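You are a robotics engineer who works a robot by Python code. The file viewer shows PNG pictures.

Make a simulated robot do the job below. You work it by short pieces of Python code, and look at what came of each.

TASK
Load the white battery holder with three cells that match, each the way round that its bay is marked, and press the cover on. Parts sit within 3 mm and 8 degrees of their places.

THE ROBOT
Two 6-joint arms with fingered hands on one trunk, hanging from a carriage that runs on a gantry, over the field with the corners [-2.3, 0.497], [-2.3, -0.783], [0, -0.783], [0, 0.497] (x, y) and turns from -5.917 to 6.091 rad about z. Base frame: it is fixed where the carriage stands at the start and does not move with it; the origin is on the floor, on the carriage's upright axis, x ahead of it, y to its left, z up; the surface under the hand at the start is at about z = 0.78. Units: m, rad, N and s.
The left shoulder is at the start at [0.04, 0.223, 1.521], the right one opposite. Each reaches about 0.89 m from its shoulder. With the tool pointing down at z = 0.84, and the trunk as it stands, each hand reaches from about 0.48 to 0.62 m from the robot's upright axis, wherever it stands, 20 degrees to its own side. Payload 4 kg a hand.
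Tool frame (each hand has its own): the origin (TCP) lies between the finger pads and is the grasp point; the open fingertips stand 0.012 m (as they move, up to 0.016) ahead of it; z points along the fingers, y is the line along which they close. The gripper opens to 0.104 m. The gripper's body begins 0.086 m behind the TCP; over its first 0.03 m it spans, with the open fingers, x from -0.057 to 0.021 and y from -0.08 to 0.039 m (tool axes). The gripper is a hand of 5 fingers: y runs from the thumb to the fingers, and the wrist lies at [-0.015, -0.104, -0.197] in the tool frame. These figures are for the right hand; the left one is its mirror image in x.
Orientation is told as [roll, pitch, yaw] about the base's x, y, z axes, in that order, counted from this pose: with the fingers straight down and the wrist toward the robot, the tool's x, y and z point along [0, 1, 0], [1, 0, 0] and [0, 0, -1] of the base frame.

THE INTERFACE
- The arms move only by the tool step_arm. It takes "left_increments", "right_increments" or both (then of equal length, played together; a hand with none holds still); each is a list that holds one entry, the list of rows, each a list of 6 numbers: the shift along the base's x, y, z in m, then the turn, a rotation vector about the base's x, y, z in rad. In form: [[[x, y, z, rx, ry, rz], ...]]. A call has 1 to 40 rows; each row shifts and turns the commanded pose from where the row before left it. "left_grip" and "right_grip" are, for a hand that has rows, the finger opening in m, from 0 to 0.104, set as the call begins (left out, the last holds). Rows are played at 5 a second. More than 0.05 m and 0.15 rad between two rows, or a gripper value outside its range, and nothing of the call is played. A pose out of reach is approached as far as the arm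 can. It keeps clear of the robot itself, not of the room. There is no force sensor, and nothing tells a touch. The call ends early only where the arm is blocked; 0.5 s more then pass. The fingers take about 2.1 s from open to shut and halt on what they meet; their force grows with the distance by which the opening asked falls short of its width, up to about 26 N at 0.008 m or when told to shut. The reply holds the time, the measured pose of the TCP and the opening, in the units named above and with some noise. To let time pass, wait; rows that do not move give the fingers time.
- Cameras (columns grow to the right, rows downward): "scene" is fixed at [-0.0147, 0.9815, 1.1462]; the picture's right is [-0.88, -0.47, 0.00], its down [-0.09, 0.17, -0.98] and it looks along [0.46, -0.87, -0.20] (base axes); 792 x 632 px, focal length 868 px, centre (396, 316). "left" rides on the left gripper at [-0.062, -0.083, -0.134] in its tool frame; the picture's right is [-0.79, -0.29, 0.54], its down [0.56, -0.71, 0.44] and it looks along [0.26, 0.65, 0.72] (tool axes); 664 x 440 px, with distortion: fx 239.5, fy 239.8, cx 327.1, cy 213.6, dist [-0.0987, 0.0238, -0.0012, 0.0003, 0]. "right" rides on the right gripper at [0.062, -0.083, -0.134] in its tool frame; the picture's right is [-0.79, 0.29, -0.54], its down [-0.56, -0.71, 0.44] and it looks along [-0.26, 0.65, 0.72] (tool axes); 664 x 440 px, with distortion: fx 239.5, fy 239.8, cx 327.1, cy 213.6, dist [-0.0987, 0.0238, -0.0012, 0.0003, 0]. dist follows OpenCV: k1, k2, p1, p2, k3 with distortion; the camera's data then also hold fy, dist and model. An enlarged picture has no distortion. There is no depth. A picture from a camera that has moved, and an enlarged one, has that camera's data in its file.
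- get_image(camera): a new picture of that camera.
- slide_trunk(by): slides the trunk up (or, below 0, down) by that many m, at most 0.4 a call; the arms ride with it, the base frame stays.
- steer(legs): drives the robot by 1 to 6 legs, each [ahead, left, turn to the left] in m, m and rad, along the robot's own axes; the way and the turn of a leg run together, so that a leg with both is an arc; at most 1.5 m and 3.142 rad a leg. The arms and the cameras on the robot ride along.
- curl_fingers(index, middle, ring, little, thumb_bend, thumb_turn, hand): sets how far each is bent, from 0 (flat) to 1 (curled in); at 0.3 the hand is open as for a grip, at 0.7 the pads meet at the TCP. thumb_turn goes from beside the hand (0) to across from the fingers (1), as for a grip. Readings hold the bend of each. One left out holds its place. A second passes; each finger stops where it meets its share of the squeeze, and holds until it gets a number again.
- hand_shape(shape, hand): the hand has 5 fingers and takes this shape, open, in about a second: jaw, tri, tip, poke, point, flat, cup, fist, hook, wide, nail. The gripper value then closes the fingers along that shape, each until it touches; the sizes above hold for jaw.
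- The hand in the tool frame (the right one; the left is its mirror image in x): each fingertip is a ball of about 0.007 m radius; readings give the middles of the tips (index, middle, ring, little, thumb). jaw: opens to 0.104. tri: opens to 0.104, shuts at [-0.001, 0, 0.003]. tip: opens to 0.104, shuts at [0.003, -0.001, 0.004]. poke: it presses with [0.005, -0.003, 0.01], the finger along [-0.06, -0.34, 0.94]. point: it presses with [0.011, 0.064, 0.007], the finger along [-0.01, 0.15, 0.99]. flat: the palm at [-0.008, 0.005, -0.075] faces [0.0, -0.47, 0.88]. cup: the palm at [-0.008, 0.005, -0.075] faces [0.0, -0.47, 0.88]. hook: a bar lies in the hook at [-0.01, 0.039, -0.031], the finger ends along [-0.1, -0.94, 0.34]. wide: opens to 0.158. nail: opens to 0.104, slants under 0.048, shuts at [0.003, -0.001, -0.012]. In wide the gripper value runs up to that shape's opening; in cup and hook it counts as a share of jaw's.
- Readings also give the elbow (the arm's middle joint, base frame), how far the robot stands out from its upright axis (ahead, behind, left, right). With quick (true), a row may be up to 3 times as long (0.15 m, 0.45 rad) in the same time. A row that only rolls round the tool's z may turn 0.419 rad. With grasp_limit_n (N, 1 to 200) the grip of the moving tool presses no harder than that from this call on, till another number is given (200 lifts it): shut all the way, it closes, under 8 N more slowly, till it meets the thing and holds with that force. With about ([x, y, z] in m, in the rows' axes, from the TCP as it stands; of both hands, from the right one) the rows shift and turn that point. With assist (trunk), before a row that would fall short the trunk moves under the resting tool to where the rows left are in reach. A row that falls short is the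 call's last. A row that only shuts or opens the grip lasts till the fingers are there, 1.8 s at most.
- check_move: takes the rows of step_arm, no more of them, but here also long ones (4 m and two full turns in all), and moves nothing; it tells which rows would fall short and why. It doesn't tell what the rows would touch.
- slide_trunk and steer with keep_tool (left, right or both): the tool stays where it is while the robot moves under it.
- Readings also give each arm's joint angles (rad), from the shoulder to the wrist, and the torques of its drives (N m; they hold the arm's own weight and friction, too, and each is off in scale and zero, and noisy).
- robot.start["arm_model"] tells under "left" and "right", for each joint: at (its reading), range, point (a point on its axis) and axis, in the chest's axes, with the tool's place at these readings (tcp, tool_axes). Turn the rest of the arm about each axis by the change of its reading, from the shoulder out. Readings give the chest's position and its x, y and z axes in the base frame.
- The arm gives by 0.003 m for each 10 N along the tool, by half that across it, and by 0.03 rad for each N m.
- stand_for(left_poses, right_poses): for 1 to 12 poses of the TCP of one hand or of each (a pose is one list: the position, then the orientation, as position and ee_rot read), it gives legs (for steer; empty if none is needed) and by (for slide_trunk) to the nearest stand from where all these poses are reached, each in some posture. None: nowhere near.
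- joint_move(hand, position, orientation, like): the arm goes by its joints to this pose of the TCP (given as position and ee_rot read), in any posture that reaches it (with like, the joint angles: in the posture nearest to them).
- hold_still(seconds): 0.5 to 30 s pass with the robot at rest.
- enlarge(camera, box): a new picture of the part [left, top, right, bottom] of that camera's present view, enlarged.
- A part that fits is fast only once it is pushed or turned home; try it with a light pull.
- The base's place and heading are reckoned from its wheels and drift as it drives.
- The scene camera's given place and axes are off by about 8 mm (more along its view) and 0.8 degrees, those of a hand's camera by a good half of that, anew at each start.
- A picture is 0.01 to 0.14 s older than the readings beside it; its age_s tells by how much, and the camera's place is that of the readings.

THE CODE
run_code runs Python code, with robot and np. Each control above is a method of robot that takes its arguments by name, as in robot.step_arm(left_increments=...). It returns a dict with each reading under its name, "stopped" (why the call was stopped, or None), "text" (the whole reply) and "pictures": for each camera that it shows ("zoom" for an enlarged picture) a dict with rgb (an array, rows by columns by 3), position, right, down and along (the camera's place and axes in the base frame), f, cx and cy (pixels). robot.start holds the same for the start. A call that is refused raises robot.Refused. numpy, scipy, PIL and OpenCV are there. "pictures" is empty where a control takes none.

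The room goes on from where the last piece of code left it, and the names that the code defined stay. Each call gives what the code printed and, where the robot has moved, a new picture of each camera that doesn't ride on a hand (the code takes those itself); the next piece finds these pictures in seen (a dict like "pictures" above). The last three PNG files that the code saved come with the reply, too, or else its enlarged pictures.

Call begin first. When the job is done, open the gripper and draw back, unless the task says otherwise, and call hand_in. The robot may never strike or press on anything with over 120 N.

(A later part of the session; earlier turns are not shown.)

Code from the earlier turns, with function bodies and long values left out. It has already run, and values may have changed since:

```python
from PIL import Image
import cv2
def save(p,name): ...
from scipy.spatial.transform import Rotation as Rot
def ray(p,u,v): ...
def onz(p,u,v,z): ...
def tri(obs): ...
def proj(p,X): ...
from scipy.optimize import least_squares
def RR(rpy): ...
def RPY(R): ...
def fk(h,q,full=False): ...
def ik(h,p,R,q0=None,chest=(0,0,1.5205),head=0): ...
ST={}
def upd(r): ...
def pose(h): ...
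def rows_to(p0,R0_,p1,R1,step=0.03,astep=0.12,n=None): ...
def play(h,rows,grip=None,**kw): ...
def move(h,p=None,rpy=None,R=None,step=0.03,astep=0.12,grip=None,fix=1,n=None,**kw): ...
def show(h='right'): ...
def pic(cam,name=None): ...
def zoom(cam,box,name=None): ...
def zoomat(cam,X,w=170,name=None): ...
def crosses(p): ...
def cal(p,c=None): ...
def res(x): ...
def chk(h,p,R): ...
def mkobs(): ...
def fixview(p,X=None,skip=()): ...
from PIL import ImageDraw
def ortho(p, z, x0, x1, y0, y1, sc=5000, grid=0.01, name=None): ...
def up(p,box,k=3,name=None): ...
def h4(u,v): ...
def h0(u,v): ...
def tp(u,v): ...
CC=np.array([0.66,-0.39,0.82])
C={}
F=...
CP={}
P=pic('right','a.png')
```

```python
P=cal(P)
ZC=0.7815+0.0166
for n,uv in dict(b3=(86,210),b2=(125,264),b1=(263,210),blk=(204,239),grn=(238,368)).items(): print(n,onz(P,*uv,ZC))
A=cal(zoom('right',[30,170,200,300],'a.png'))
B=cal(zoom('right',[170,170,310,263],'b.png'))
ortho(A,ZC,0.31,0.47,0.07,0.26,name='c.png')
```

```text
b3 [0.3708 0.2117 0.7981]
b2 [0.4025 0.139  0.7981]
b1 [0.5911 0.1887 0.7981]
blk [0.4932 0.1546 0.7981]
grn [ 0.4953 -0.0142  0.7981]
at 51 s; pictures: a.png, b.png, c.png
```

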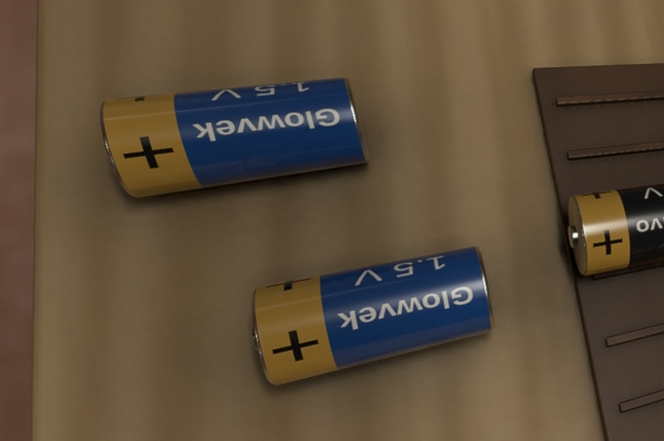

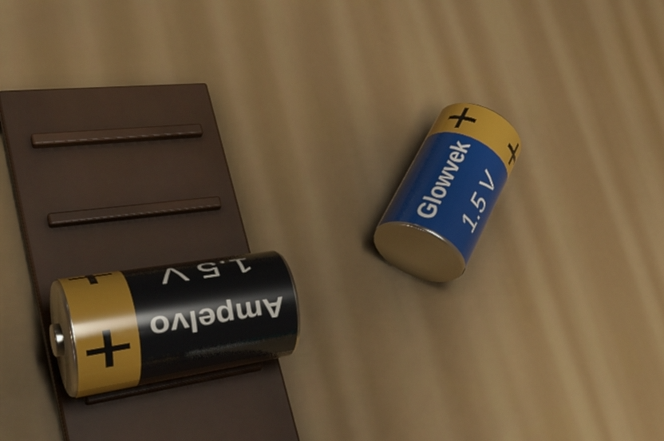

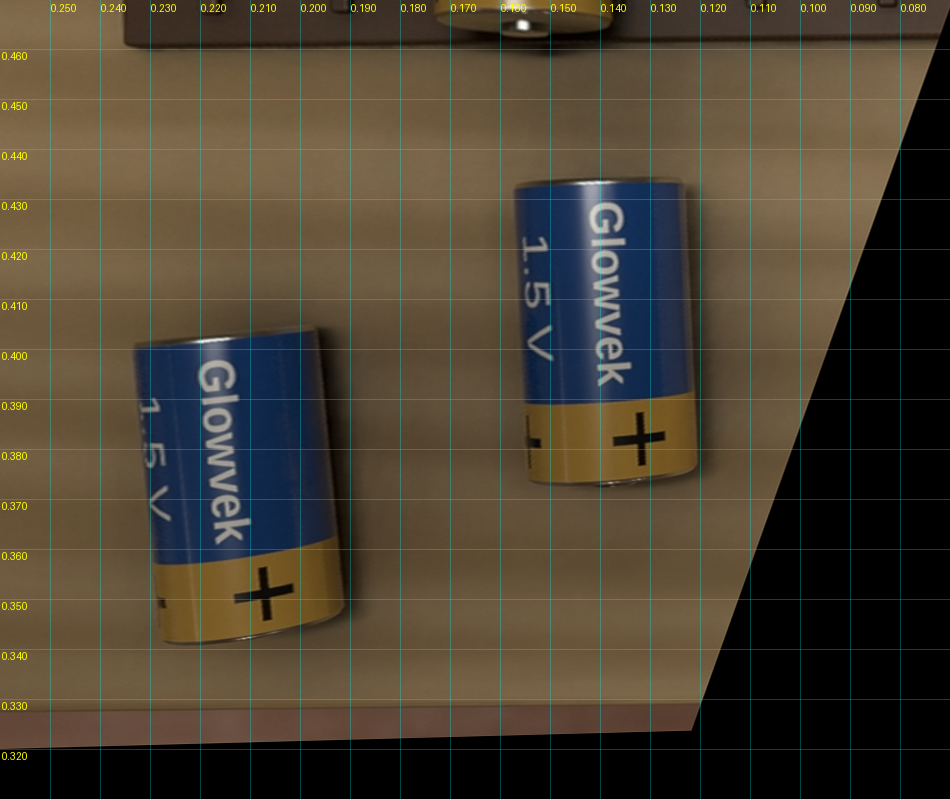

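```python
ch=np.array(ST['chest position'])
for p,rpy in (([0.62,0.66,1.2],[0,-30,0]),([0.58,0.70,1.25],[0,-35,0])):
    q,e,mg=ik('left',p,RR(np.radians(rpy)),ST['left_joint angles'],chest=ch)
    print(q,e,mg,fk('left',q,True)[2][3]+ch)
print(chk('left',np.array([0.62,0.66,1.2]),RR(np.radians([0,-30,0]))))
move('left',[0.62,0.66,1.2],np.radians([0,-30,0]),fix=0); show('left')
r=upd(robot.hand_shape(shape='tri',hand='right')); print(r['right_fingertips'],r['right_bend'])
for g in (0.05,0.033,0.05):
    r=play('right',[[0]*6]*4,grip=g); print(r['right_finger_gap'],r['right_fingertips'],r['right_bend'])
move('right',[0.4045,0.1385,0.93],np.radians([0,0,92.7])); show()
P=cal(pic('right','a.png'))
Z=zoom('scene',[280,200,560,420],'b.png')
```

```text
[ 0.3782  0.3826  0.      1.9864  0.2886 -1.1733  0.1643] 2.272726739062941e-10 0.5268770414488364 [0.1862 0.6495 1.1167]
[ 0.2305  0.7419  0.      2.1397  0.4207 -1.0301  0.4386] 7.388816421144195e-13 0.37358720019839087 [0.1276 0.7535 1.1622]
every row is in reach
left fingertips at the last pose, as now bent (base frame): [[0.671, 0.649, 1.227], [0.673, 0.67, 1.226], [0.671, 0.691, 1.23], [0.658, 0.715, 1.244], [0.57, 0.66, 1.169]]
left [0.619  0.6608 1.2013] [  0.1 -29.8  -0.3] gap 0.1036 q [0.379, 0.394, 0.0, 1.984, 0.3, -1.175, 0.162] chest [0.0001, 0.2982, 1.4022] base [0.001, 0.2997, 0.002]
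[[0.0108, 0.0582, 0.0029], [-0.0099, 0.0587, 0.004], [-0.0267, -0.0079, -0.0515], [-0.0419, -0.0115, -0.056], [-0.0001, -0.059, 0.0023]] [0.3, 0.3, 0.93, 0.93, 0.3, 0.98]
0.0492 [[0.0084, 0.0327, 0.0043], [-0.0096, 0.0322, 0.0037], [-0.0257, -0.0071, -0.0548], [-0.0422, -0.0106, -0.0627], [-0.0002, -0.0345, 0.0029]] [0.51, 0.51, 0.95, 0.96, 0.52, 1.0]
0.031 [[0.0072, 0.0236, 0.0044], [-0.0098, 0.0229, 0.0042], [-0.0257, -0.0071, -0.0548], [-0.0422, -0.0106, -0.0627], [-0.0006, -0.0243, 0.0031]] [0.57, 0.57, 0.95, 0.96, 0.59, 1.0]
0.0492 [[0.0078, 0.0319, 0.004], [-0.0094, 0.0317, 0.0039], [-0.0257, -0.0071, -0.0548], [-0.0422, -0.0106, -0.0627], [-0.0002, -0.0328, 0.0035]] [0.51, 0.51, 0.95, 0.96, 0.52, 1.0]
right [0.4051 0.1392 0.9307] [ 0.   0.1 92.6] gap 0.0492 q [0.129, -0.03, 0.0, 1.862, 0.667, -1.934, -1.347] chest [0.0002, 0.2982, 1.4022] base [0.001, 0.2997, 0.002]
at 61 s; pictures: scene, a.png, b.png
```

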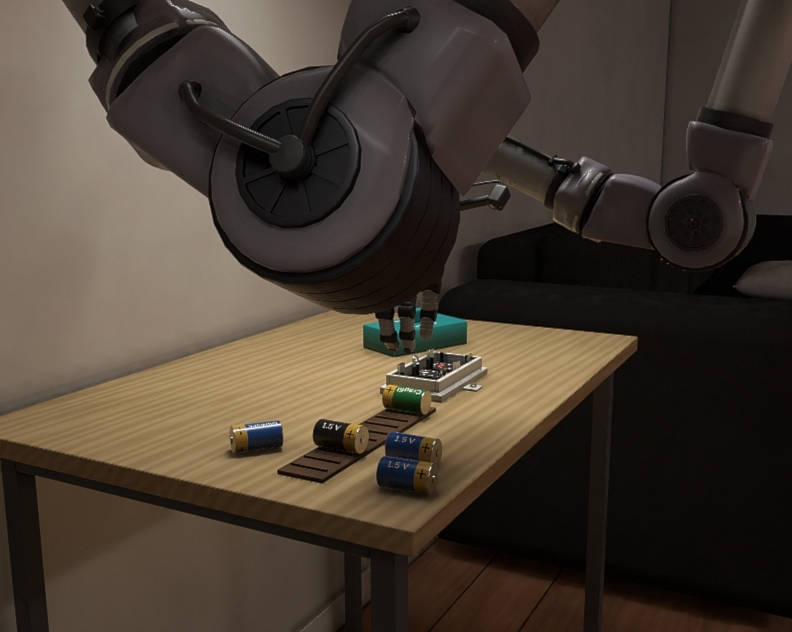

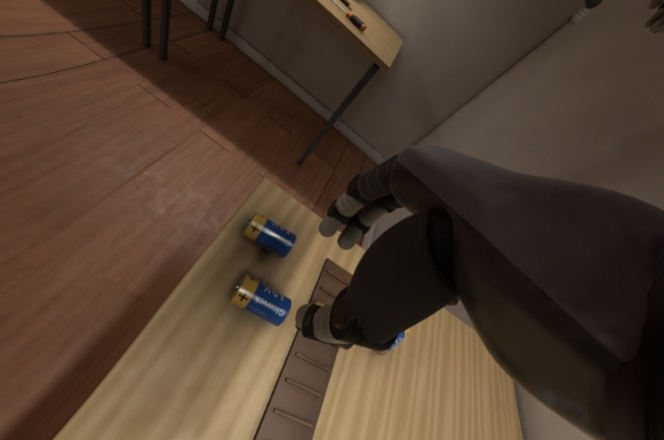

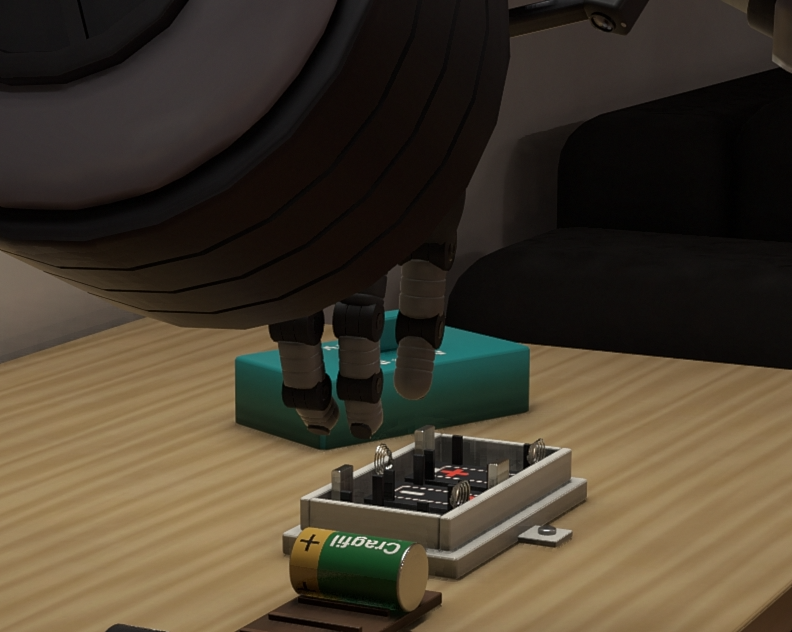

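```python
from scipy.ndimage import map_coordinates, gaussian_filter
RC=0.0166; LB=0.059; LG=0.016
def axis_from(yaw,el): return np.array([np.cos(el)*np.cos(yaw),np.cos(el)*np.sin(yaw),np.sin(el)])
def cyl_edges(p,c,a,r=None,L=None,lg=None,n=25):
    # a points toward the plus end; c is the middle of the body. returns 3D points + tangent + tag
    r=RC if r is None else r; L=LB if L is None else L; lg=LG if lg is None else lg
    o=p['position']; w=(o-c)-a*((o-c)@a); D=np.linalg.norm(w); e1=w/D; e2=np.cross(a,e1)
    th=np.arccos(r/D); P=[];T=[];G=[]
    for sg in (1,-1):
        for t in np.linspace(-L/2+0.003,L/2-0.003,n):
            P.append(c+a*t+r*(np.cos(th)*e1+sg*np.sin(th)*e2));T.append(a);G.append('side%d'%sg)
    for tag,t in (('minus',-L/2),('band',L/2-lg),('plus',L/2)):
        vis = tag!='band' and ((o-(c+a*t))@a*np.sign(t)>0)
        rng=np.linspace(-th*0.9,th*0.9,n) if not vis else np.linspace(th*1.1,2*np.pi-th*1.1,n)
        for u in rng:
            P.append(c+a*t+r*(np.cos(u)*e1+np.sin(u)*e2));T.append(-np.sin(u)*e1+np.cos(u)*e2);G.append(tag)
    return np.array(P),np.array(T),np.array(G)
def overlay(p,sets,name=None,k=1,box=None):
    im=p['rgb']; l=t=0
    if box: l,t,r_,b=box; im=im[t:b,l:r_]
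    I=Image.fromarray(im); I=I.resize((int(I.size[0]*k),int(I.size[1]*k)),Image.BICUBIC); d=ImageDraw.Draw(I)
    cols=['#ff0000','#00ff00','#00ffff','#ff00ff','#ffff00']
    for i,X in enumerate(sets):
        for u,v in proj(p,X):
            u=(u-l+.5)*k;v=(v-t+.5)*k; d.ellipse([u-1,v-1,u+1,v+1],fill=cols[i%5])
    if name:I.save(name)
    return I
def edge_search(p,P,T,rad):
    im=gaussian_filter(np.log(p['rgb'].astype(float)+8),(0.8,0.8,0))
    uv=proj(p,P);tt=proj(p,P+T*1e-4)-uv;tt/=np.linalg.norm(tt,axis=1)[:,None];nn=np.stack([-tt[:,1],tt[:,0]],1)
    ss=np.arange(-rad,rad+.01,0.25);out=[];wt=[]
    H,Wd=im.shape[:2]
    for q,n_,t_ in zip(uv,nn,tt):
        if not(rad<q[0]<Wd-rad and rad<q[1]<H-rad): out.append(q);wt.append(0);continue
        prof=0
        for o in(-1.5,0,1.5):
            pts=q+ss[:,None]*n_+o*t_
            prof=prof+np.stack([map_coordinates(im[...,c],[pts[:,1],pts[:,0]],order=1) for c in range(3)],1)/3
        g=np.linalg.norm(np.gradient(prof,axis=0),axis=1)*4
        j=np.argmax(g*np.exp(-(ss/rad)**2*0.5));out.append(q+ss[j]*n_);wt.append(min(1,g[j]/0.15))
    return np.array(out),nn,np.array(wt)
def fitcyl(ps,c,yaw,el=0,free='xyY',rads=(10,6,3,3),masks=None,tags=None,verbose=True,prior=None):
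    x=dict(x=c[0],y=c[1],z=c[2],Y=yaw,E=el,r=RC,L=LB,g=LG); x00=dict(x)
    def edges(p,x): return cyl_edges(p,np.array([x['x'],x['y'],x['z']]),axis_from(x['Y'],x['E']),x['r'],x['L'],x['g'])
    for rad in rads:
        M=[]
        for i,p in enumerate(ps):
            P,T,G=edges(p,x);e,nn,wt=edge_search(p,P,T,rad)
            if masks and masks[i] is not None: wt=wt*masks[i](e)
            if tags: wt=wt*np.isin(G,tags)
            M.append((e,nn,wt))
        def f(v):
            xx=dict(x);xx.update(zip(free,v))
            o=[np.sum((proj(p,edges(p,xx)[0])-e)*nn,1)*wt for p,(e,nn,wt) in zip(ps,M)]
            if prior: o.append(np.array([(xx[k]-x00[k])/sg for k,sg in prior.items()]))
            return np.concatenate(o)
        s_=least_squares(f,[x[k] for k in free],loss='cauchy',f_scale=1.0,x_scale=[0.02 if k in 'YE' else 0.001 for k in free])
        x.update(zip(free,s_.x))
    if verbose: print({k:round(float(np.degrees(v) if k in'YE' else v),4) for k,v in x.items()},'med',np.median(np.abs(s_.fun[s_.fun!=0])).round(2))
    return x,[edges(p,x)[0] for p in ps]
A2=cal(zoomat('right',[0.4045,0.1385,ZC],120))
x,E=fitcyl([A],[0.4045,0.1385,ZC],np.radians(182.7),free='xyYrLg')
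overlay(A,E,'a.png',k=3,box=(220,220,530,410))
x,E=fitcyl([A2],[0.4045,0.1385,ZC],np.radians(182.7),free='xyYrLg')
overlay(A2,E,'b.png',k=1.5)
x,E=fitcyl([A,A2],[0.4045,0.1385,ZC],np.radians(182.7),free='xyzYrLg')
```

```text
{'x': 0.4041, 'y': 0.1385, 'z': 0.7981, 'Y': 182.6473, 'E': 0.0, 'r': 0.0162, 'L': 0.0572, 'g': 0.0155} med 0.22
{'x': 0.4035, 'y': 0.1389, 'z': 0.7981, 'Y': 180.8333, 'E': 0.0, 'r': 0.0167, 'L': 0.058, 'g': 0.0161} med 0.31
{'x': 0.404, 'y': 0.1391, 'z': 0.7963, 'Y': 182.7487, 'E': 0.0, 'r': 0.0165, 'L': 0.0576, 'g': 0.0157} med 0.3
at 61 s; pictures: a.png, b.png
```

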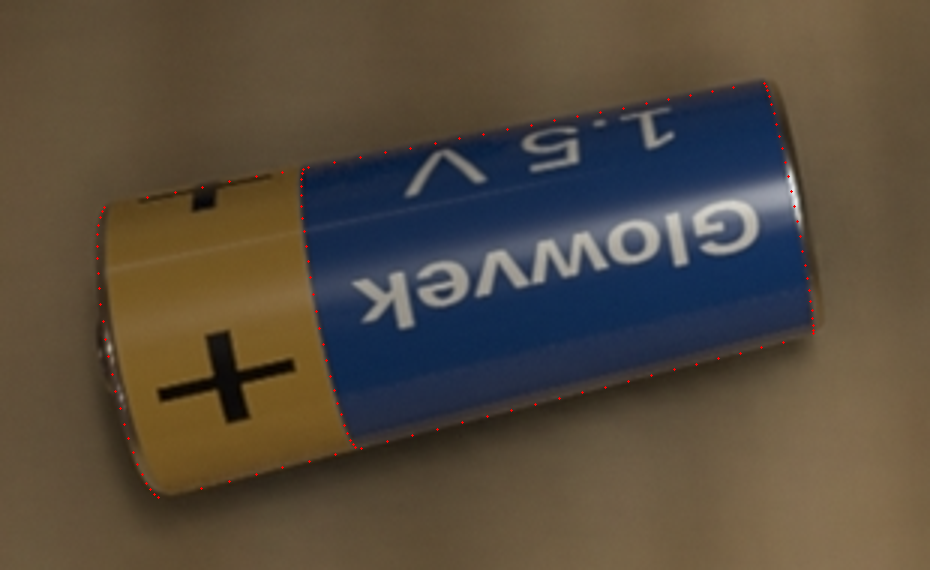

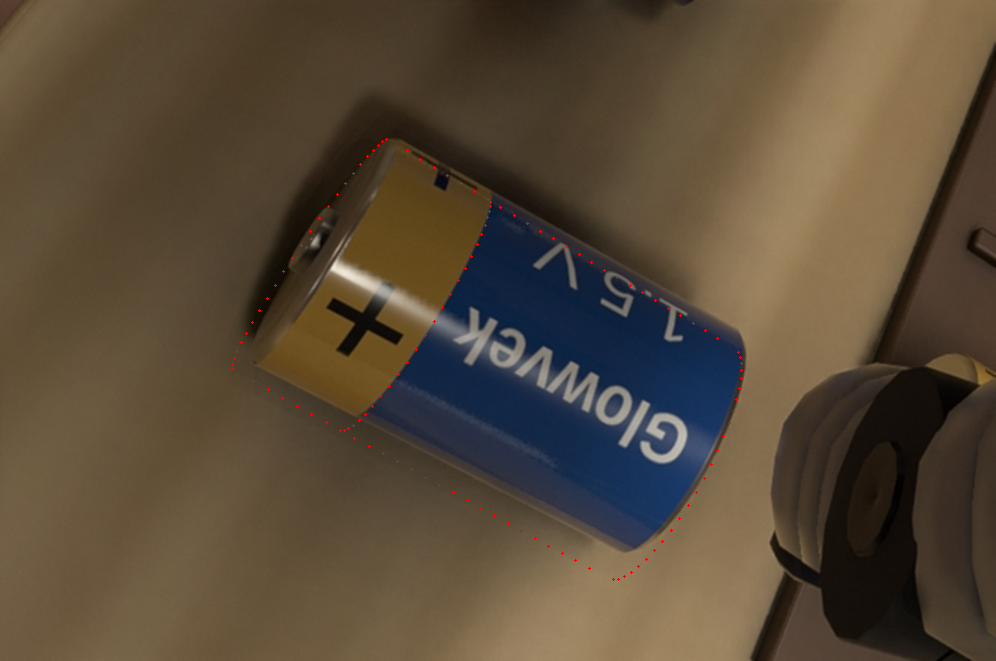

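```python
RC=0.0166;LB=0.058;LG=0.016
def blueimg(p):
    im=gaussian_filter(p['rgb'].astype(float),(0.7,0.7,0))
    b=(im[...,2]-im[...,0])/(im[...,2]+im[...,0]+10)
    m=(b>0.0).astype(np.uint8)
    m=cv2.morphologyEx(m,cv2.MORPH_OPEN,np.ones((3,3),np.uint8))
    return m
def bluehull(p,near):
    m=blueimg(p); m2=cv2.morphologyEx(m,cv2.MORPH_CLOSE,np.ones((15,15),np.uint8))
    n,lab,st,cen=cv2.connectedComponentsWithStats(m2)
    uv=proj(p,near)[0]
    c=[i for i in range(1,n) if st[i,4]>400]
    i=min(c,key=lambda i:np.linalg.norm(cen[i]-uv))
    return (lab==i)
def bluefit(p,c,yaw,z=None):
    m=bluehull(p,c); ys,xs=np.nonzero(m); cm=np.array([xs.mean(),ys.mean()])
    c=np.array(c,float); a=axis_from(yaw,0)
    for k in range(4):
        P,T,G=cyl_edges(p,c-a*LG/2,a,L=LB-LG,lg=0)
        hull=cv2.convexHull(proj(p,P).astype(np.float32)); M=cv2.moments(hull); pm=np.array([M['m10'],M['m01']])/M['m00']
        c=c+onz(p,*cm,c[2])-onz(p,*pm,c[2])
    return c
c=bluefit(A2,[0.4045,0.1385,ZC],np.radians(182.7));print(c)
x,E=fitcyl([A2],c,np.radians(182.7),free='xyYrLg',rads=(6,4,3))
overlay(A2,E,'b.png',k=1.5)
x,E=fitcyl([A2],c,np.radians(182.7),free='xyzY',rads=(6,4,3))
x,E=fitcyl([A],[0.404,0.1385,ZC],np.radians(182.7),free='xyzY',rads=(6,4,3))
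```

```text
[0.4057 0.1413 0.7981]
{'x': 0.4058, 'y': 0.1412, 'z': 0.7981, 'Y': 182.5663, 'E': 0.0, 'r': 0.0163, 'L': 0.0574, 'g': 0.0164} med 0.16
{'x': 0.4068, 'y': 0.1426, 'z': 0.7934, 'Y': 182.5742, 'E': 0.0, 'r': 0.0166, 'L': 0.058, 'g': 0.016} med 0.11
{'x': 0.4037, 'y': 0.14, 'z': 0.7932, 'Y': 182.6916, 'E': 0.0, 'r': 0.0166, 'L': 0.058, 'g': 0.016} med 0.28
at 61 s; pictures: b.png
```

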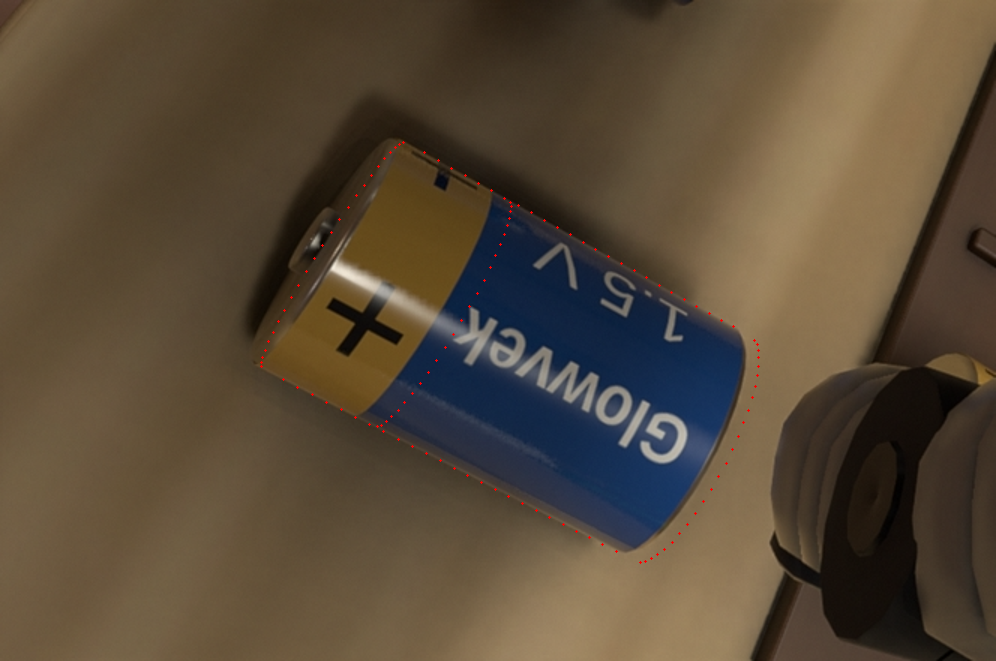

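```python
RC=0.0165;LB=0.0578;LG=0.0157;ZC=0.7968
def gradimg(p,sg=1.5):
    im=gaussian_filter(np.log(p['rgb'].astype(float)+8),(sg,sg,0))
    ch=np.stack([im[...,2]-im[...,0],0.5*im.mean(2)],2)
    gy,gx=np.gradient(ch,axis=(0,1)); return gx,gy
def coarse(p,c,yaw,el=0,d1=(1,0,0),d2=(0,1,0),rng=0.005,st=0.0004,mask=None):
    gx,gy=gradimg(p); P,T,G=cyl_edges(p,np.array(c,float),axis_from(yaw,el))
    uv=proj(p,P);tt=proj(p,P+T*1e-4)-uv;tt/=np.linalg.norm(tt,axis=1)[:,None];nn=np.stack([-tt[:,1],tt[:,0]],1)
    best=(-1,None)
    for a in np.arange(-rng,rng+1e-9,st):
        for b in np.arange(-rng,rng+1e-9,st):
            d=a*np.array(d1)+b*np.array(d2); q=proj(p,P+d)
            w=1 if mask is None else mask(q)
            u=np.clip(np.round(q[:,0]).astype(int),0,gx.shape[1]-1);v=np.clip(np.round(q[:,1]).astype(int),0,gx.shape[0]-1)
            g=np.linalg.norm(gx[v,u]*nn[:,:1]+gy[v,u]*nn[:,1:],axis=1)
            sc=(np.sqrt(g)*w).sum()
            if sc>best[0]:best=(sc,d)
    return np.array(c)+best[1]
def findcell(p,c,yaw,free='xyY',**k):
    c=coarse(p,c,yaw,**k)
    return fitcyl([p],c,yaw,free=free,rads=(6,4,3))
x,E=findcell(A2,[0.4045,0.1385,ZC],np.radians(182.7)); overlay(A2,E,'b.png',k=1.5)
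x1,E=findcell(A,[0.4045,0.1385,ZC],np.radians(182.7))
x3,E=findcell(A,[0.374,0.212,ZC],np.radians(186))
```

```text
{'x': 0.404, 'y': 0.1415, 'z': 0.7968, 'Y': 182.5047, 'E': 0.0, 'r': 0.0165, 'L': 0.0578, 'g': 0.0157} med 0.49
{'x': 0.4042, 'y': 0.1389, 'z': 0.7968, 'Y': 182.6597, 'E': 0.0, 'r': 0.0165, 'L': 0.0578, 'g': 0.0157} med 0.46
{'x': 0.3738, 'y': 0.2124, 'z': 0.7968, 'Y': 185.7006, 'E': 0.0, 'r': 0.0165, 'L': 0.0578, 'g': 0.0157} med 0.27
at 61 s; pictures: b.png
```

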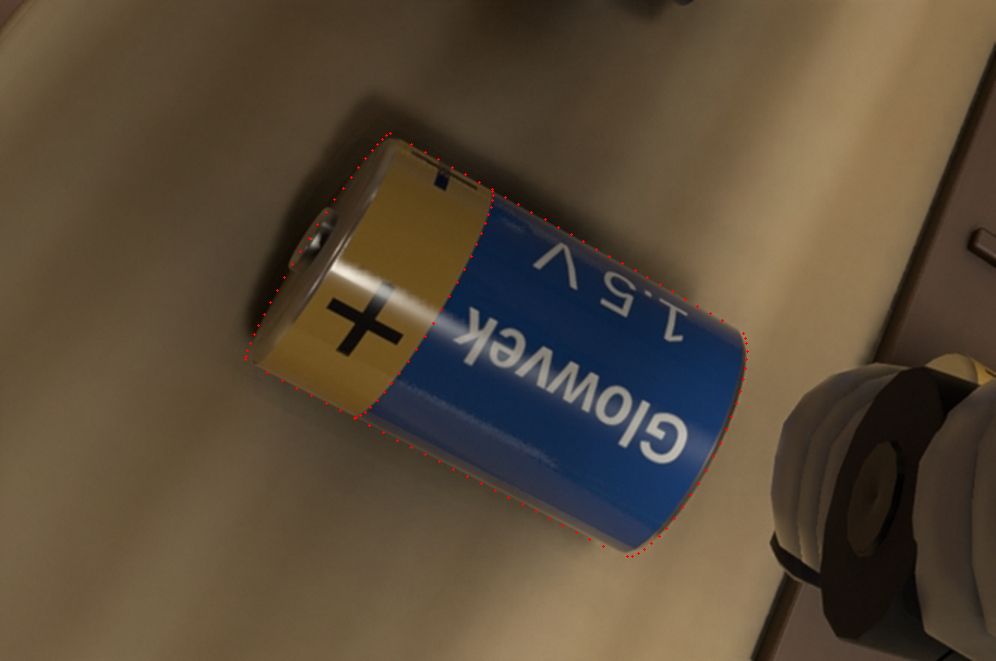

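```python
for i in range(3):
    upd(robot.hold_still(seconds=0.5)); p=pic('right'); print(p['position'],p['along'],pose('right')[0],ST['right_ee_rot'],p['tcp'][1].T@(p['position']-p['tcp'][0]))
def camrel(p): 
    Rc=np.stack([p['right'],p['down'],p['along']],1); return p['tcp'][1].T@(p['position']-p['tcp'][0]),p['tcp'][1].T@Rc
print(camrel(A)[0],camrel(A2)[0])
for z in (0.89,0.86):
    move('right',[0.404,0.140,z],np.radians([0,0,92.6])); show()
    p=zoomat('right',[0.404,0.14,ZC],170); print(camrel(p)[0]); A3=cal(p)
    x,E=findcell(A3,[0.404,0.14,ZC],np.radians(182.6))
overlay(A3,E,'a.png')
```

```text
[0.3463 0.0531 1.0645] [ 0.2289  0.6585 -0.7169] [0.4052 0.1392 0.9307] [0.0, 0.001, 1.616] [ 0.0627 -0.0835 -0.1337]
[0.3463 0.0531 1.0645] [ 0.2289  0.6585 -0.7169] [0.4051 0.1392 0.9307] [0.0, 0.001, 1.616] [ 0.0626 -0.0835 -0.1337]
[0.3463 0.0532 1.0645] [ 0.2289  0.6586 -0.7169] [0.4051 0.1392 0.9307] [0.0, 0.001, 1.616] [ 0.0626 -0.0834 -0.1337]
[ 0.0614 -0.0767 -0.1314] [ 0.0612 -0.0758 -0.1273]
right [0.406  0.1402 0.8881] [ 0.1 -0.3 92.8] gap 0.0492 q [0.115, -0.028, 0.0, 1.744, 0.649, -1.833, -1.433] chest [0.0002, 0.2983, 1.4022] base [0.001, 0.2997, 0.002]
[ 0.0651 -0.0834 -0.1348]
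{'x': 0.4027, 'y': 0.1402, 'z': 0.7968, 'Y': 182.4499, 'E': 0.0, 'r': 0.0165, 'L': 0.0578, 'g': 0.0157} med 0.53
right [0.402  0.1403 0.859 ] [ 0.1  0.1 92.2] gap 0.0492 q [0.108, -0.035, 0.0, 1.656, 0.621, -1.752, -1.487] chest [0.0002, 0.2982, 1.4022] base [0.001, 0.2997, 0.002]
[ 0.0606 -0.0832 -0.1349]
{'x': 0.4042, 'y': 0.1403, 'z': 0.7968, 'Y': 182.2135, 'E': 0.0, 'r': 0.0165, 'L': 0.0578, 'g': 0.0157} med 0.49
at 66 s; pictures: scene, a.png
```

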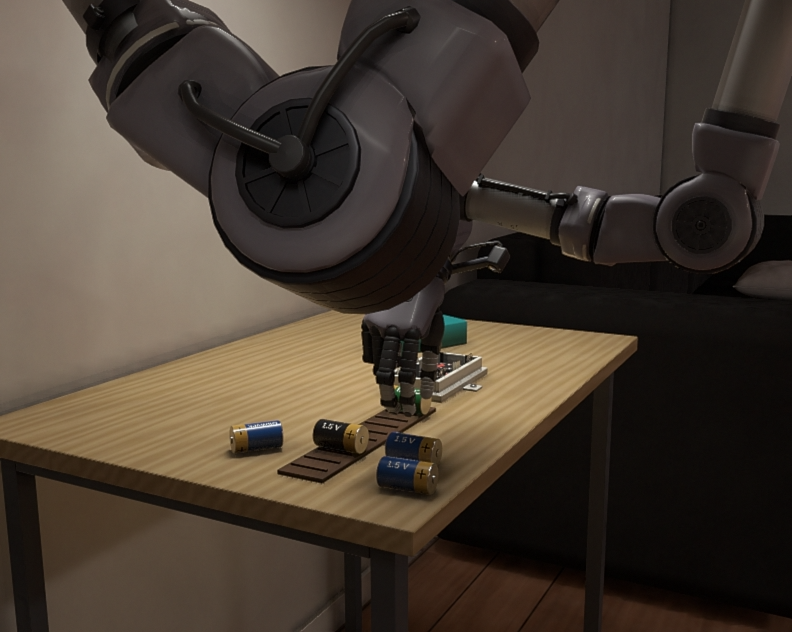

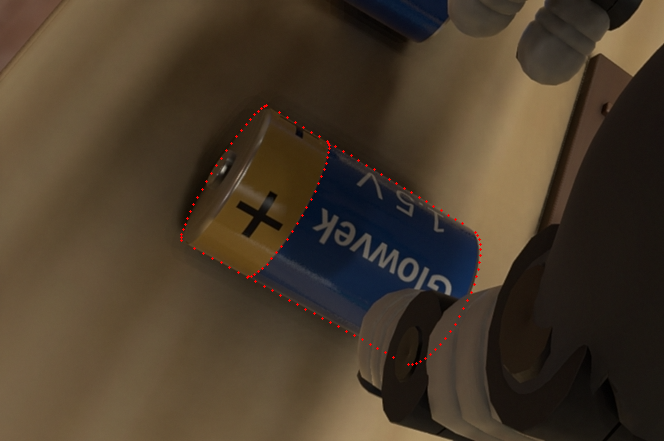

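```python
CMD={}
def reset(h='right'):
    p,R=pose(h); CMD[h]=dict(p=p,R=R,n=1)
def go(p=None,rpy=None,R=None,h='right',step=0.03,astep=0.12,grip=None,learn=True,n=None,tail=0,**kw):
    c=CMD[h]; p=c['p'].copy() if p is None else np.array(p,float)
    R=(c['R'] if rpy is None else RR(np.radians(rpy))) if R is None else R
    r=play(h,rows_to(c['p'],c['R'],p,R,step,astep,n)+[[0.]*6]*tail,grip,**kw)
    pm,Rm=pose(h); e=pm-p; ea=Rot.from_matrix(Rm@R.T).as_rotvec()
    c['p']=p;c['R']=R
    bad=bool(r.get('stopped')) or 'out of reach' in r['text']
    if bad: reset(h)
    elif learn:
        c['n']=min(c['n']+1,8); c['p']=p+e/c['n']; c['R']=Rot.from_rotvec(ea/c['n']).as_matrix()@R
    print('go',p,'err mm',(e*1000).round(1),'deg',np.degrees(ea).round(1),'gap',ST[h+'_finger_gap'])
    return r
def rel(d,**k): return go(CMD[k.get('h','right')]['p']+np.array(d),**k)
reset()
go([0.404,0.140,0.85],[0,0,92.5],grip=0.055)
go([0.404,0.140,0.84],[0,0,92.5])
go([0.404,0.140,0.83],[0,0,92.5])
go([0.404,0.140,0.82],[0,0,92.5])
go([0.404,0.140,0.8005],[0,0,92.5],step=0.01)
A3=cal(zoomat('right',[0.404,0.14,ZC],260,'a.png'))
Z=zoom('scene',[350,390,482,495],'b.png')
print(ST['right_fingertips'])
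```

```text
go [0.404 0.14  0.85 ] err mm [ 1.2 -1.  -0.6] deg [ 0.1 -0.2  0.4] gap 0.0538
go [0.404 0.14  0.84 ] err mm [ 0.8  0.3 -0.6] deg [-0.1 -0.2  0. ] gap 0.0542
go [0.404 0.14  0.83 ] err mm [-0.5 -1.2 -0.2] deg [ 0.  -0.1  0.2] gap 0.0542
go [0.404 0.14  0.82 ] err mm [ 3.2 -1.6  0.1] deg [-0.1 -0.1  0.1] gap 0.0542
go [0.404  0.14   0.8005] err mm [ 1.4 -1.1 -1.9] deg [-0.1 -0.1  0.1] gap 0.0542
[[0.0087, 0.0346, 0.0039], [-0.0094, 0.0338, 0.0038], [-0.0257, -0.0071, -0.0548], [-0.0422, -0.0106, -0.0627], [-0.0003, -0.0347, 0.0025]]
at 69 s; pictures: scene, a.png, b.png
```

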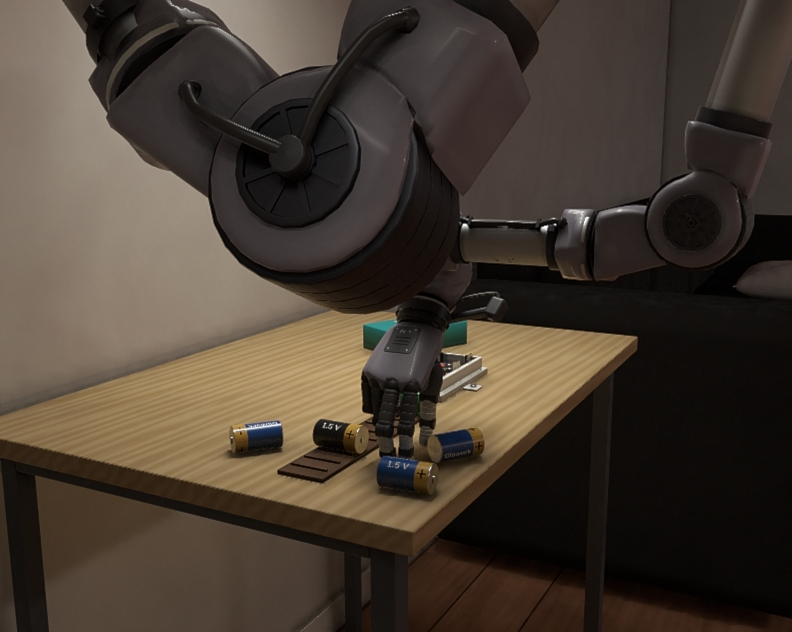

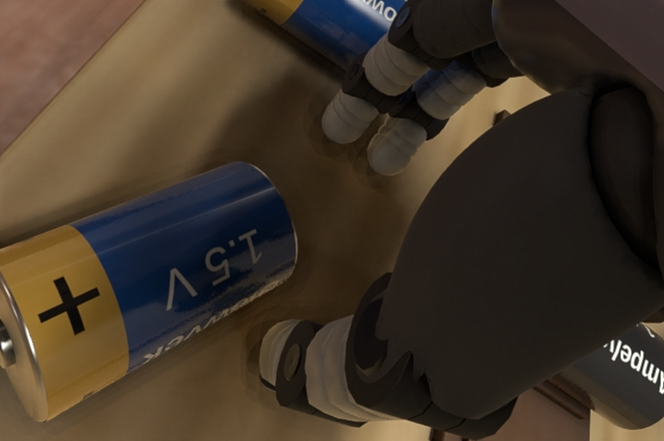

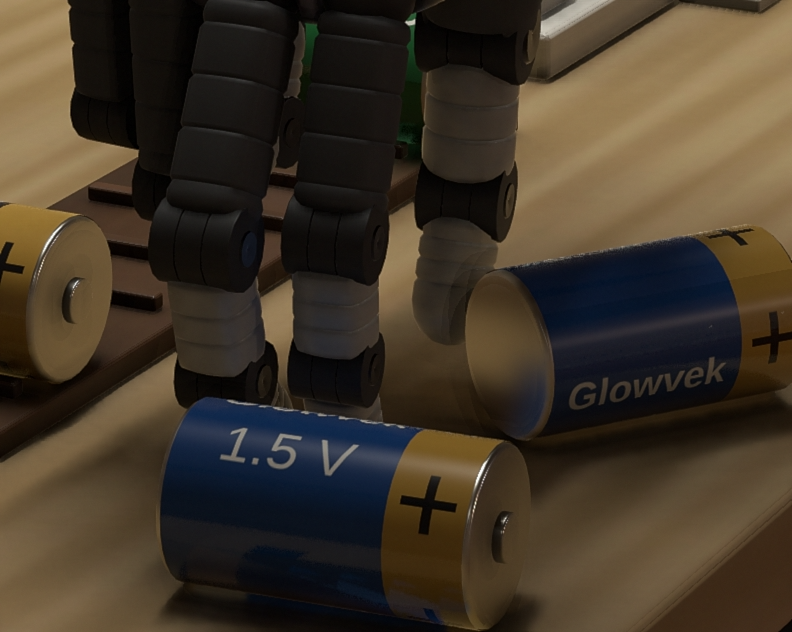

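```python
Z=zoom('scene',[370,400,530,527],'a.png')
P=cal(pic('right','b.png'))
upd(robot.hold_still(seconds=1.0))
Z2=zoom('scene',[370,400,530,527],'c.png')
print(np.abs(Z['rgb'].astype(int)-Z2['rgb']).mean())
print(ST['text'])
```

```text
0.9429560638025828
clock: 70.2
left_position: [0.6192, 0.6606, 1.2011]
left_ee_rot: [0.004, -0.522, -0.006]
left_finger_gap: 0.1036
left_shape: jaw
left_bend: [0.3, 0.3, 0.3, 0.3, 0.3, 0.98]
left_fingertips: [[-0.0109, 0.0588, 0.0034], [0.01, 0.0593, 0.0039], [0.0309, 0.0592, 0.0001], [0.0543, 0.0551, -0.0187], [-0.0006, -0.0589, 0.002]]
left_joint angles: [0.379, 0.393, 0.0, 1.986, 0.298, -1.173, 0.162]
left_joint torques: [14.26, 6.83, 0.06, 5.45, -0.62, 0.98, -0.05]
left_elbow: [0.183, 0.6526, 1.1166]
right_position: [0.4054, 0.139, 0.7989]
right_ee_rot: [-0.001, 0.001, 1.616]
right_finger_gap: 0.0542
right_shape: tri
right_bend: [0.49, 0.49, 0.95, 0.96, 0.51, 1.0]
right_fingertips: [[0.0087, 0.0346, 0.0039], [-0.0094, 0.0338, 0.0038], [-0.0257, -0.0071, -0.0548], [-0.0422, -0.0106, -0.0627], [-0.0003, -0.0347, 0.0025]]
right_joint angles: [0.134, -0.028, 0.0, 1.433, 0.62, -1.592, -1.607]
right_joint torques: [10.06, -0.05, -0.05, 6.65, -0.08, -0.08, 0.13]
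right_elbow: [0.1172, 0.0835, 1.0675]
trunk travel left (down, up): [-0.576, 0.224]
robot x, y, heading: [0.001, 0.2997, 0.002]
stands out: [0.682, 0.094, 0.426, 0.31]
chest position: [0.0002, 0.2983, 1.4022]
chest axes: [[1.0, 0.0, 0.0], [0.0, 1.0, 0.0], [0.0, 0.0, 1.0]]
at 70 s; pictures: scene, a.png, b.png, c.png
```

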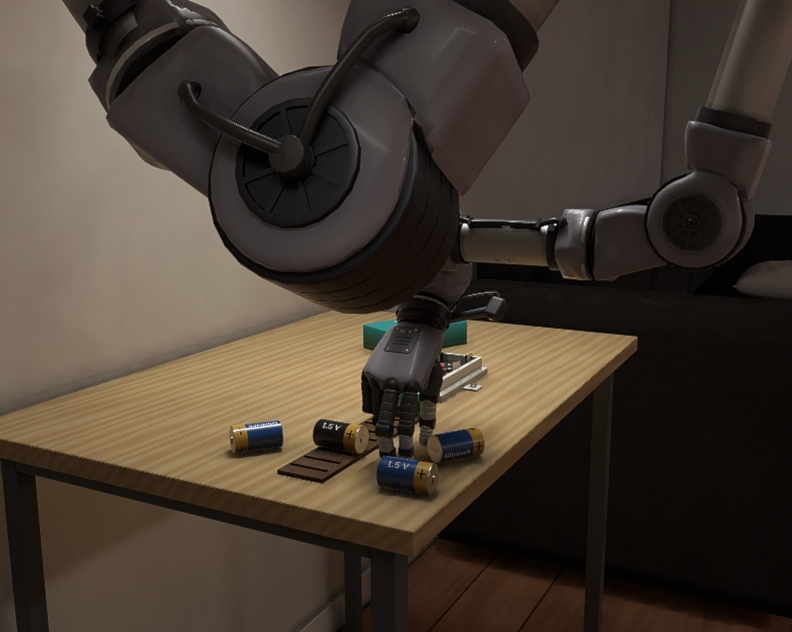

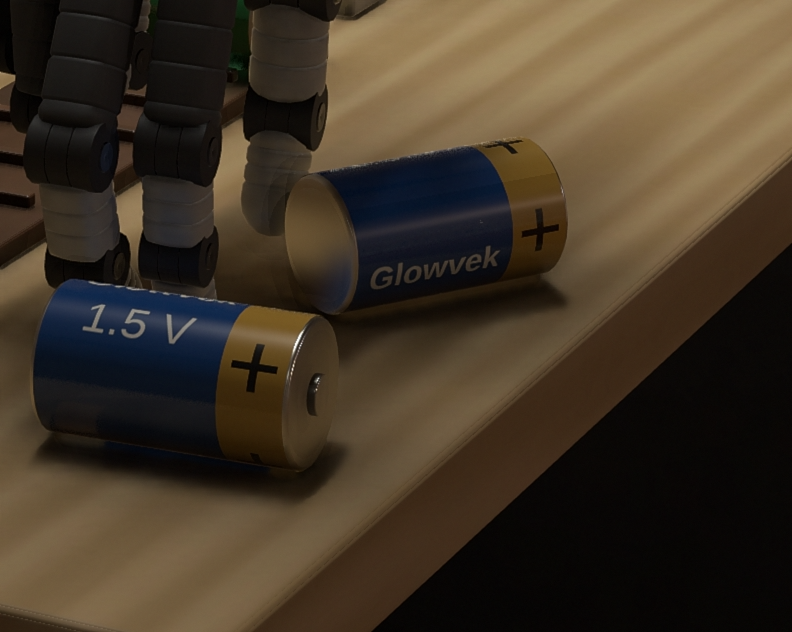

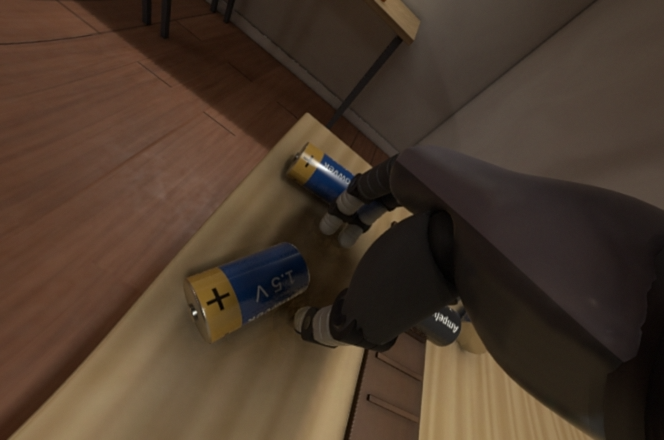

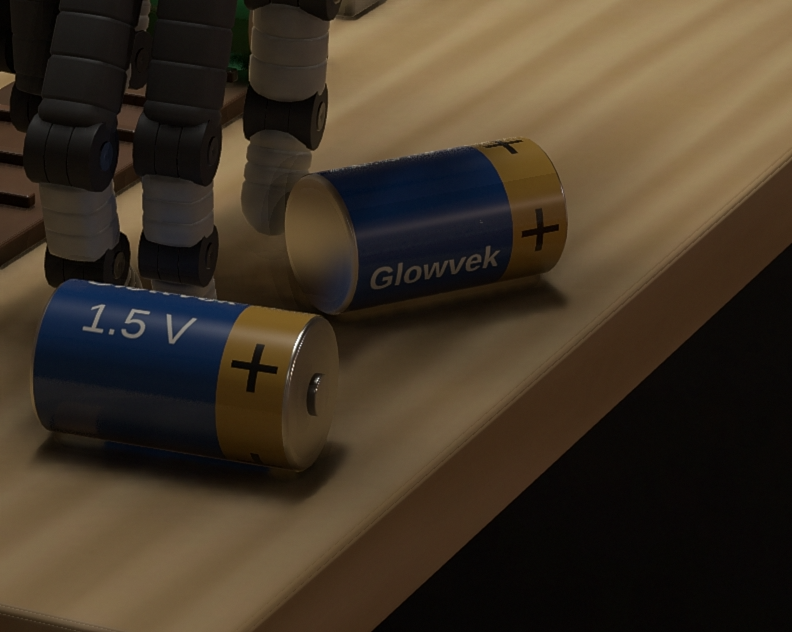

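```python
a=onz(P,196,313,ZC); print('nub',a); b=onz(P,288,268,ZC); print(b)
c=onz(P,250,290,ZC); print(c)
yaw=np.arctan2((a-b)[1],(a-b)[0]); print(np.degrees(yaw))
c=a-axis_from(yaw,0)*0.032
A4=cal(zoom('right',[160,220,340,340]))
x,E=findcell(A4,c,yaw); overlay(A4,E,'a.png')
c=np.array([x['x'],x['y'],x['z']]);ax=axis_from(x['Y'],0)
p,R=pose('right')
for t in ST['right_fingertips']:
    t=p+R@np.array(t); d=t-c; al=np.clip(d@ax,-0.03,0.03); rad=np.linalg.norm(d-(d@ax)*ax); print(t,'along',d@ax,'rad',rad)
```

```text
nub [0.3517 0.0802 0.7968]
[0.3813 0.1264 0.7968]
[0.3682 0.103  0.7968]
-122.63795933068506
{'x': 0.367, 'y': 0.1043, 'z': 0.7968, 'Y': -123.8307, 'E': 0.0, 'r': 0.0165, 'L': 0.0578, 'g': 0.0157} med 0.74
[0.3951 0.1732 0.795 ] along -0.07288121389204152 rad 0.01504889858494426
[0.4133 0.1732 0.7951] along -0.08298363983180782 rad 0.0017275251780117353
[0.4313 0.1331 0.8537] along -0.05976209483075305 rad 0.06812976175466261
[0.448  0.1304 0.8617] along -0.0667435968089739 rad 0.08360640254232818
[0.4073 0.1043 0.7964] along -0.022460630957939494 rad 0.033450595401236856
at 70 s; pictures: a.png
```

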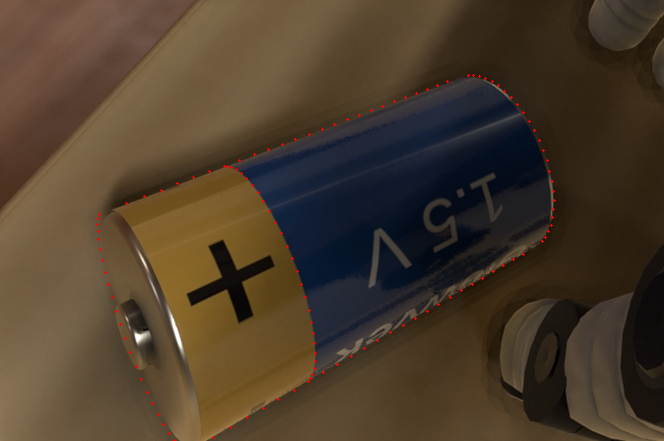

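```python
rel([0.002,0,0.02],step=0.01)
rel([0,0,0.08])
r=upd(robot.steer(legs=[[0,0.075,0]])); reset(); show()
go([0.374,0.212,0.89],[0,0,95.7])
A5=cal(zoomat('right',[0.374,0.212,ZC],170))
x,E=findcell(A5,[0.374,0.212,ZC],np.radians(185.7)); overlay(A5,E,'a.png'); show()
P=pic('right','b.png')
```

```text
go [0.4062 0.1398 0.8202] err mm [ 0.4 -0.7  0. ] deg [-0.  -0.   0.1] gap 0.0542
go [0.4063 0.1397 0.9002] err mm [-0.6 -0.8 -0.1] deg [-0.  -0.2  0.1] gap 0.0542
right [0.4055 0.2128 0.9004] [-0.1  0.1 92.6] gap 0.0542 q [0.119, -0.031, 0.0, 1.778, 0.646, -1.859, -1.412] chest [-0.0007, 0.3725, 1.4024] base [0.0003, 0.3707, 0.0]
go [0.374 0.212 0.89 ] err mm [ 0.9 -0.1 -0.4] deg [-0.1 -0.4 -0.2] gap 0.0542
{'x': 0.3745, 'y': 0.2136, 'z': 0.7968, 'Y': 185.272, 'E': 0.0, 'r': 0.0165, 'L': 0.0578, 'g': 0.0157} med 0.59
right [0.3749 0.2119 0.8896] [-0.3  0.1 95.5] gap 0.0542 q [0.038, -0.033, 0.0, 1.841, 0.644, -1.874, -1.464] chest [-0.001, 0.3727, 1.4024] base [0.0003, 0.371, 0.0]
at 74 s; pictures: scene, a.png, b.png
```

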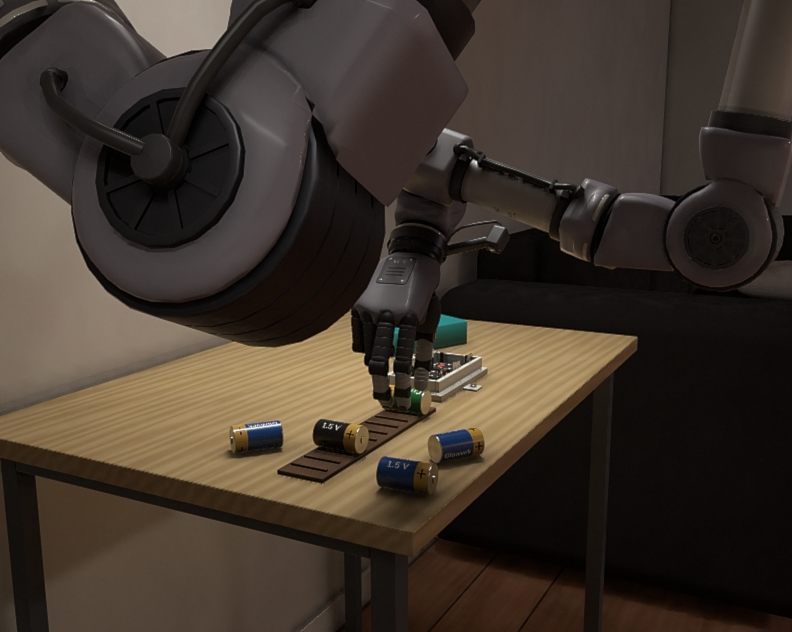

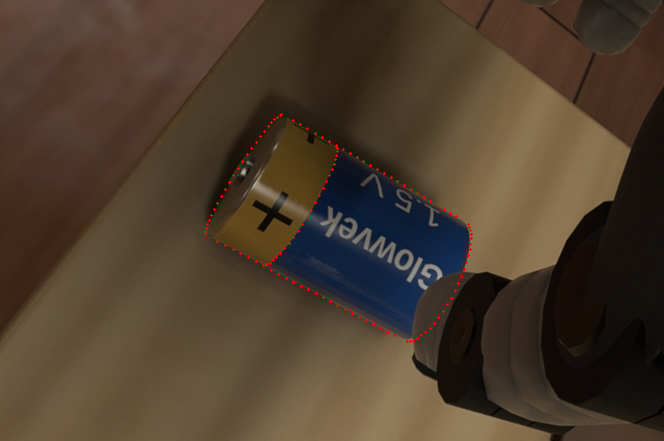

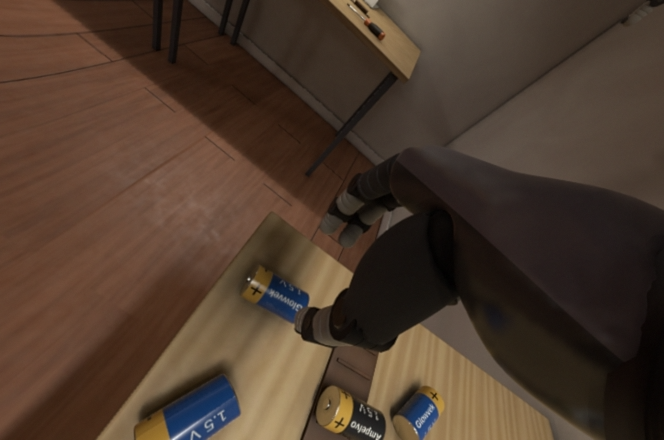

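```python
cb=np.array([0.3742,0.213,ZC]); yb=np.radians(185.5)
ims=[]
for z in (0.86,0.84,0.825,0.812,0.8005):
    go([cb[0],cb[1],z],[0,0,95.5],step=0.01)
    p=cal(zoomat('right',cb,200))
    x,E=findcell(p,cb,yb); ims.append(overlay(p,E,k=0.6))
    if np.hypot(x['x']-cb[0],x['y']-cb[1])>0.0035 or abs(x['Y']-yb)>0.06: print('check');break
def sheet(ims,name,cols=3):
    w,h=ims[0].size; I=Image.new('RGB',(w*min(cols,len(ims)),h*((len(ims)+cols-1)//cols)))
    for i,m in enumerate(ims): I.paste(m,((i%cols)*w,(i//cols)*h))
    I.save(name)
sheet(ims,'a.png')
Z=zoom('scene',[340,410,472,515],'b.png')
```

```text
go [0.3742 0.213  0.86  ] err mm [-1.6  0.9  0.2] deg [0. 0. 0.] gap 0.0542
{'x': 0.3744, 'y': 0.215, 'z': 0.7968, 'Y': 185.2664, 'E': 0.0, 'r': 0.0165, 'L': 0.0578, 'g': 0.0157} med 0.43
go [0.3742 0.213  0.84  ] err mm [-0.2  0.1  0. ] deg [ 0.  -0.1 -0.1] gap 0.0542
{'x': 0.3748, 'y': 0.2147, 'z': 0.7968, 'Y': 185.2157, 'E': 0.0, 'r': 0.0165, 'L': 0.0578, 'g': 0.0157} med 0.31
go [0.3742 0.213  0.825 ] err mm [ 0.   1.2 -0.4] deg [0. 0. 0.] gap 0.0542
{'x': 0.3729, 'y': 0.2133, 'z': 0.7968, 'Y': 184.0071, 'E': 0.0, 'r': 0.0165, 'L': 0.0578, 'g': 0.0157} med 0.49
go [0.3742 0.213  0.812 ] err mm [-1.  -0.7  0.8] deg [ 0.  -0.1  0. ] gap 0.0542
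{'x': 0.374, 'y': 0.2137, 'z': 0.7968, 'Y': 184.9915, 'E': 0.0, 'r': 0.0165, 'L': 0.0578, 'g': 0.0157} med 0.39
go [0.3742 0.213  0.8005] err mm [ 0.9 -0.8  0.4] deg [ 0.  -0.1  0. ] gap 0.0542
{'x': 0.3757, 'y': 0.2133, 'z': 0.7968, 'Y': 185.2834, 'E': 0.0, 'r': 0.0165, 'L': 0.0578, 'g': 0.0157} med 0.24
at 79 s; pictures: scene, a.png, b.png
```

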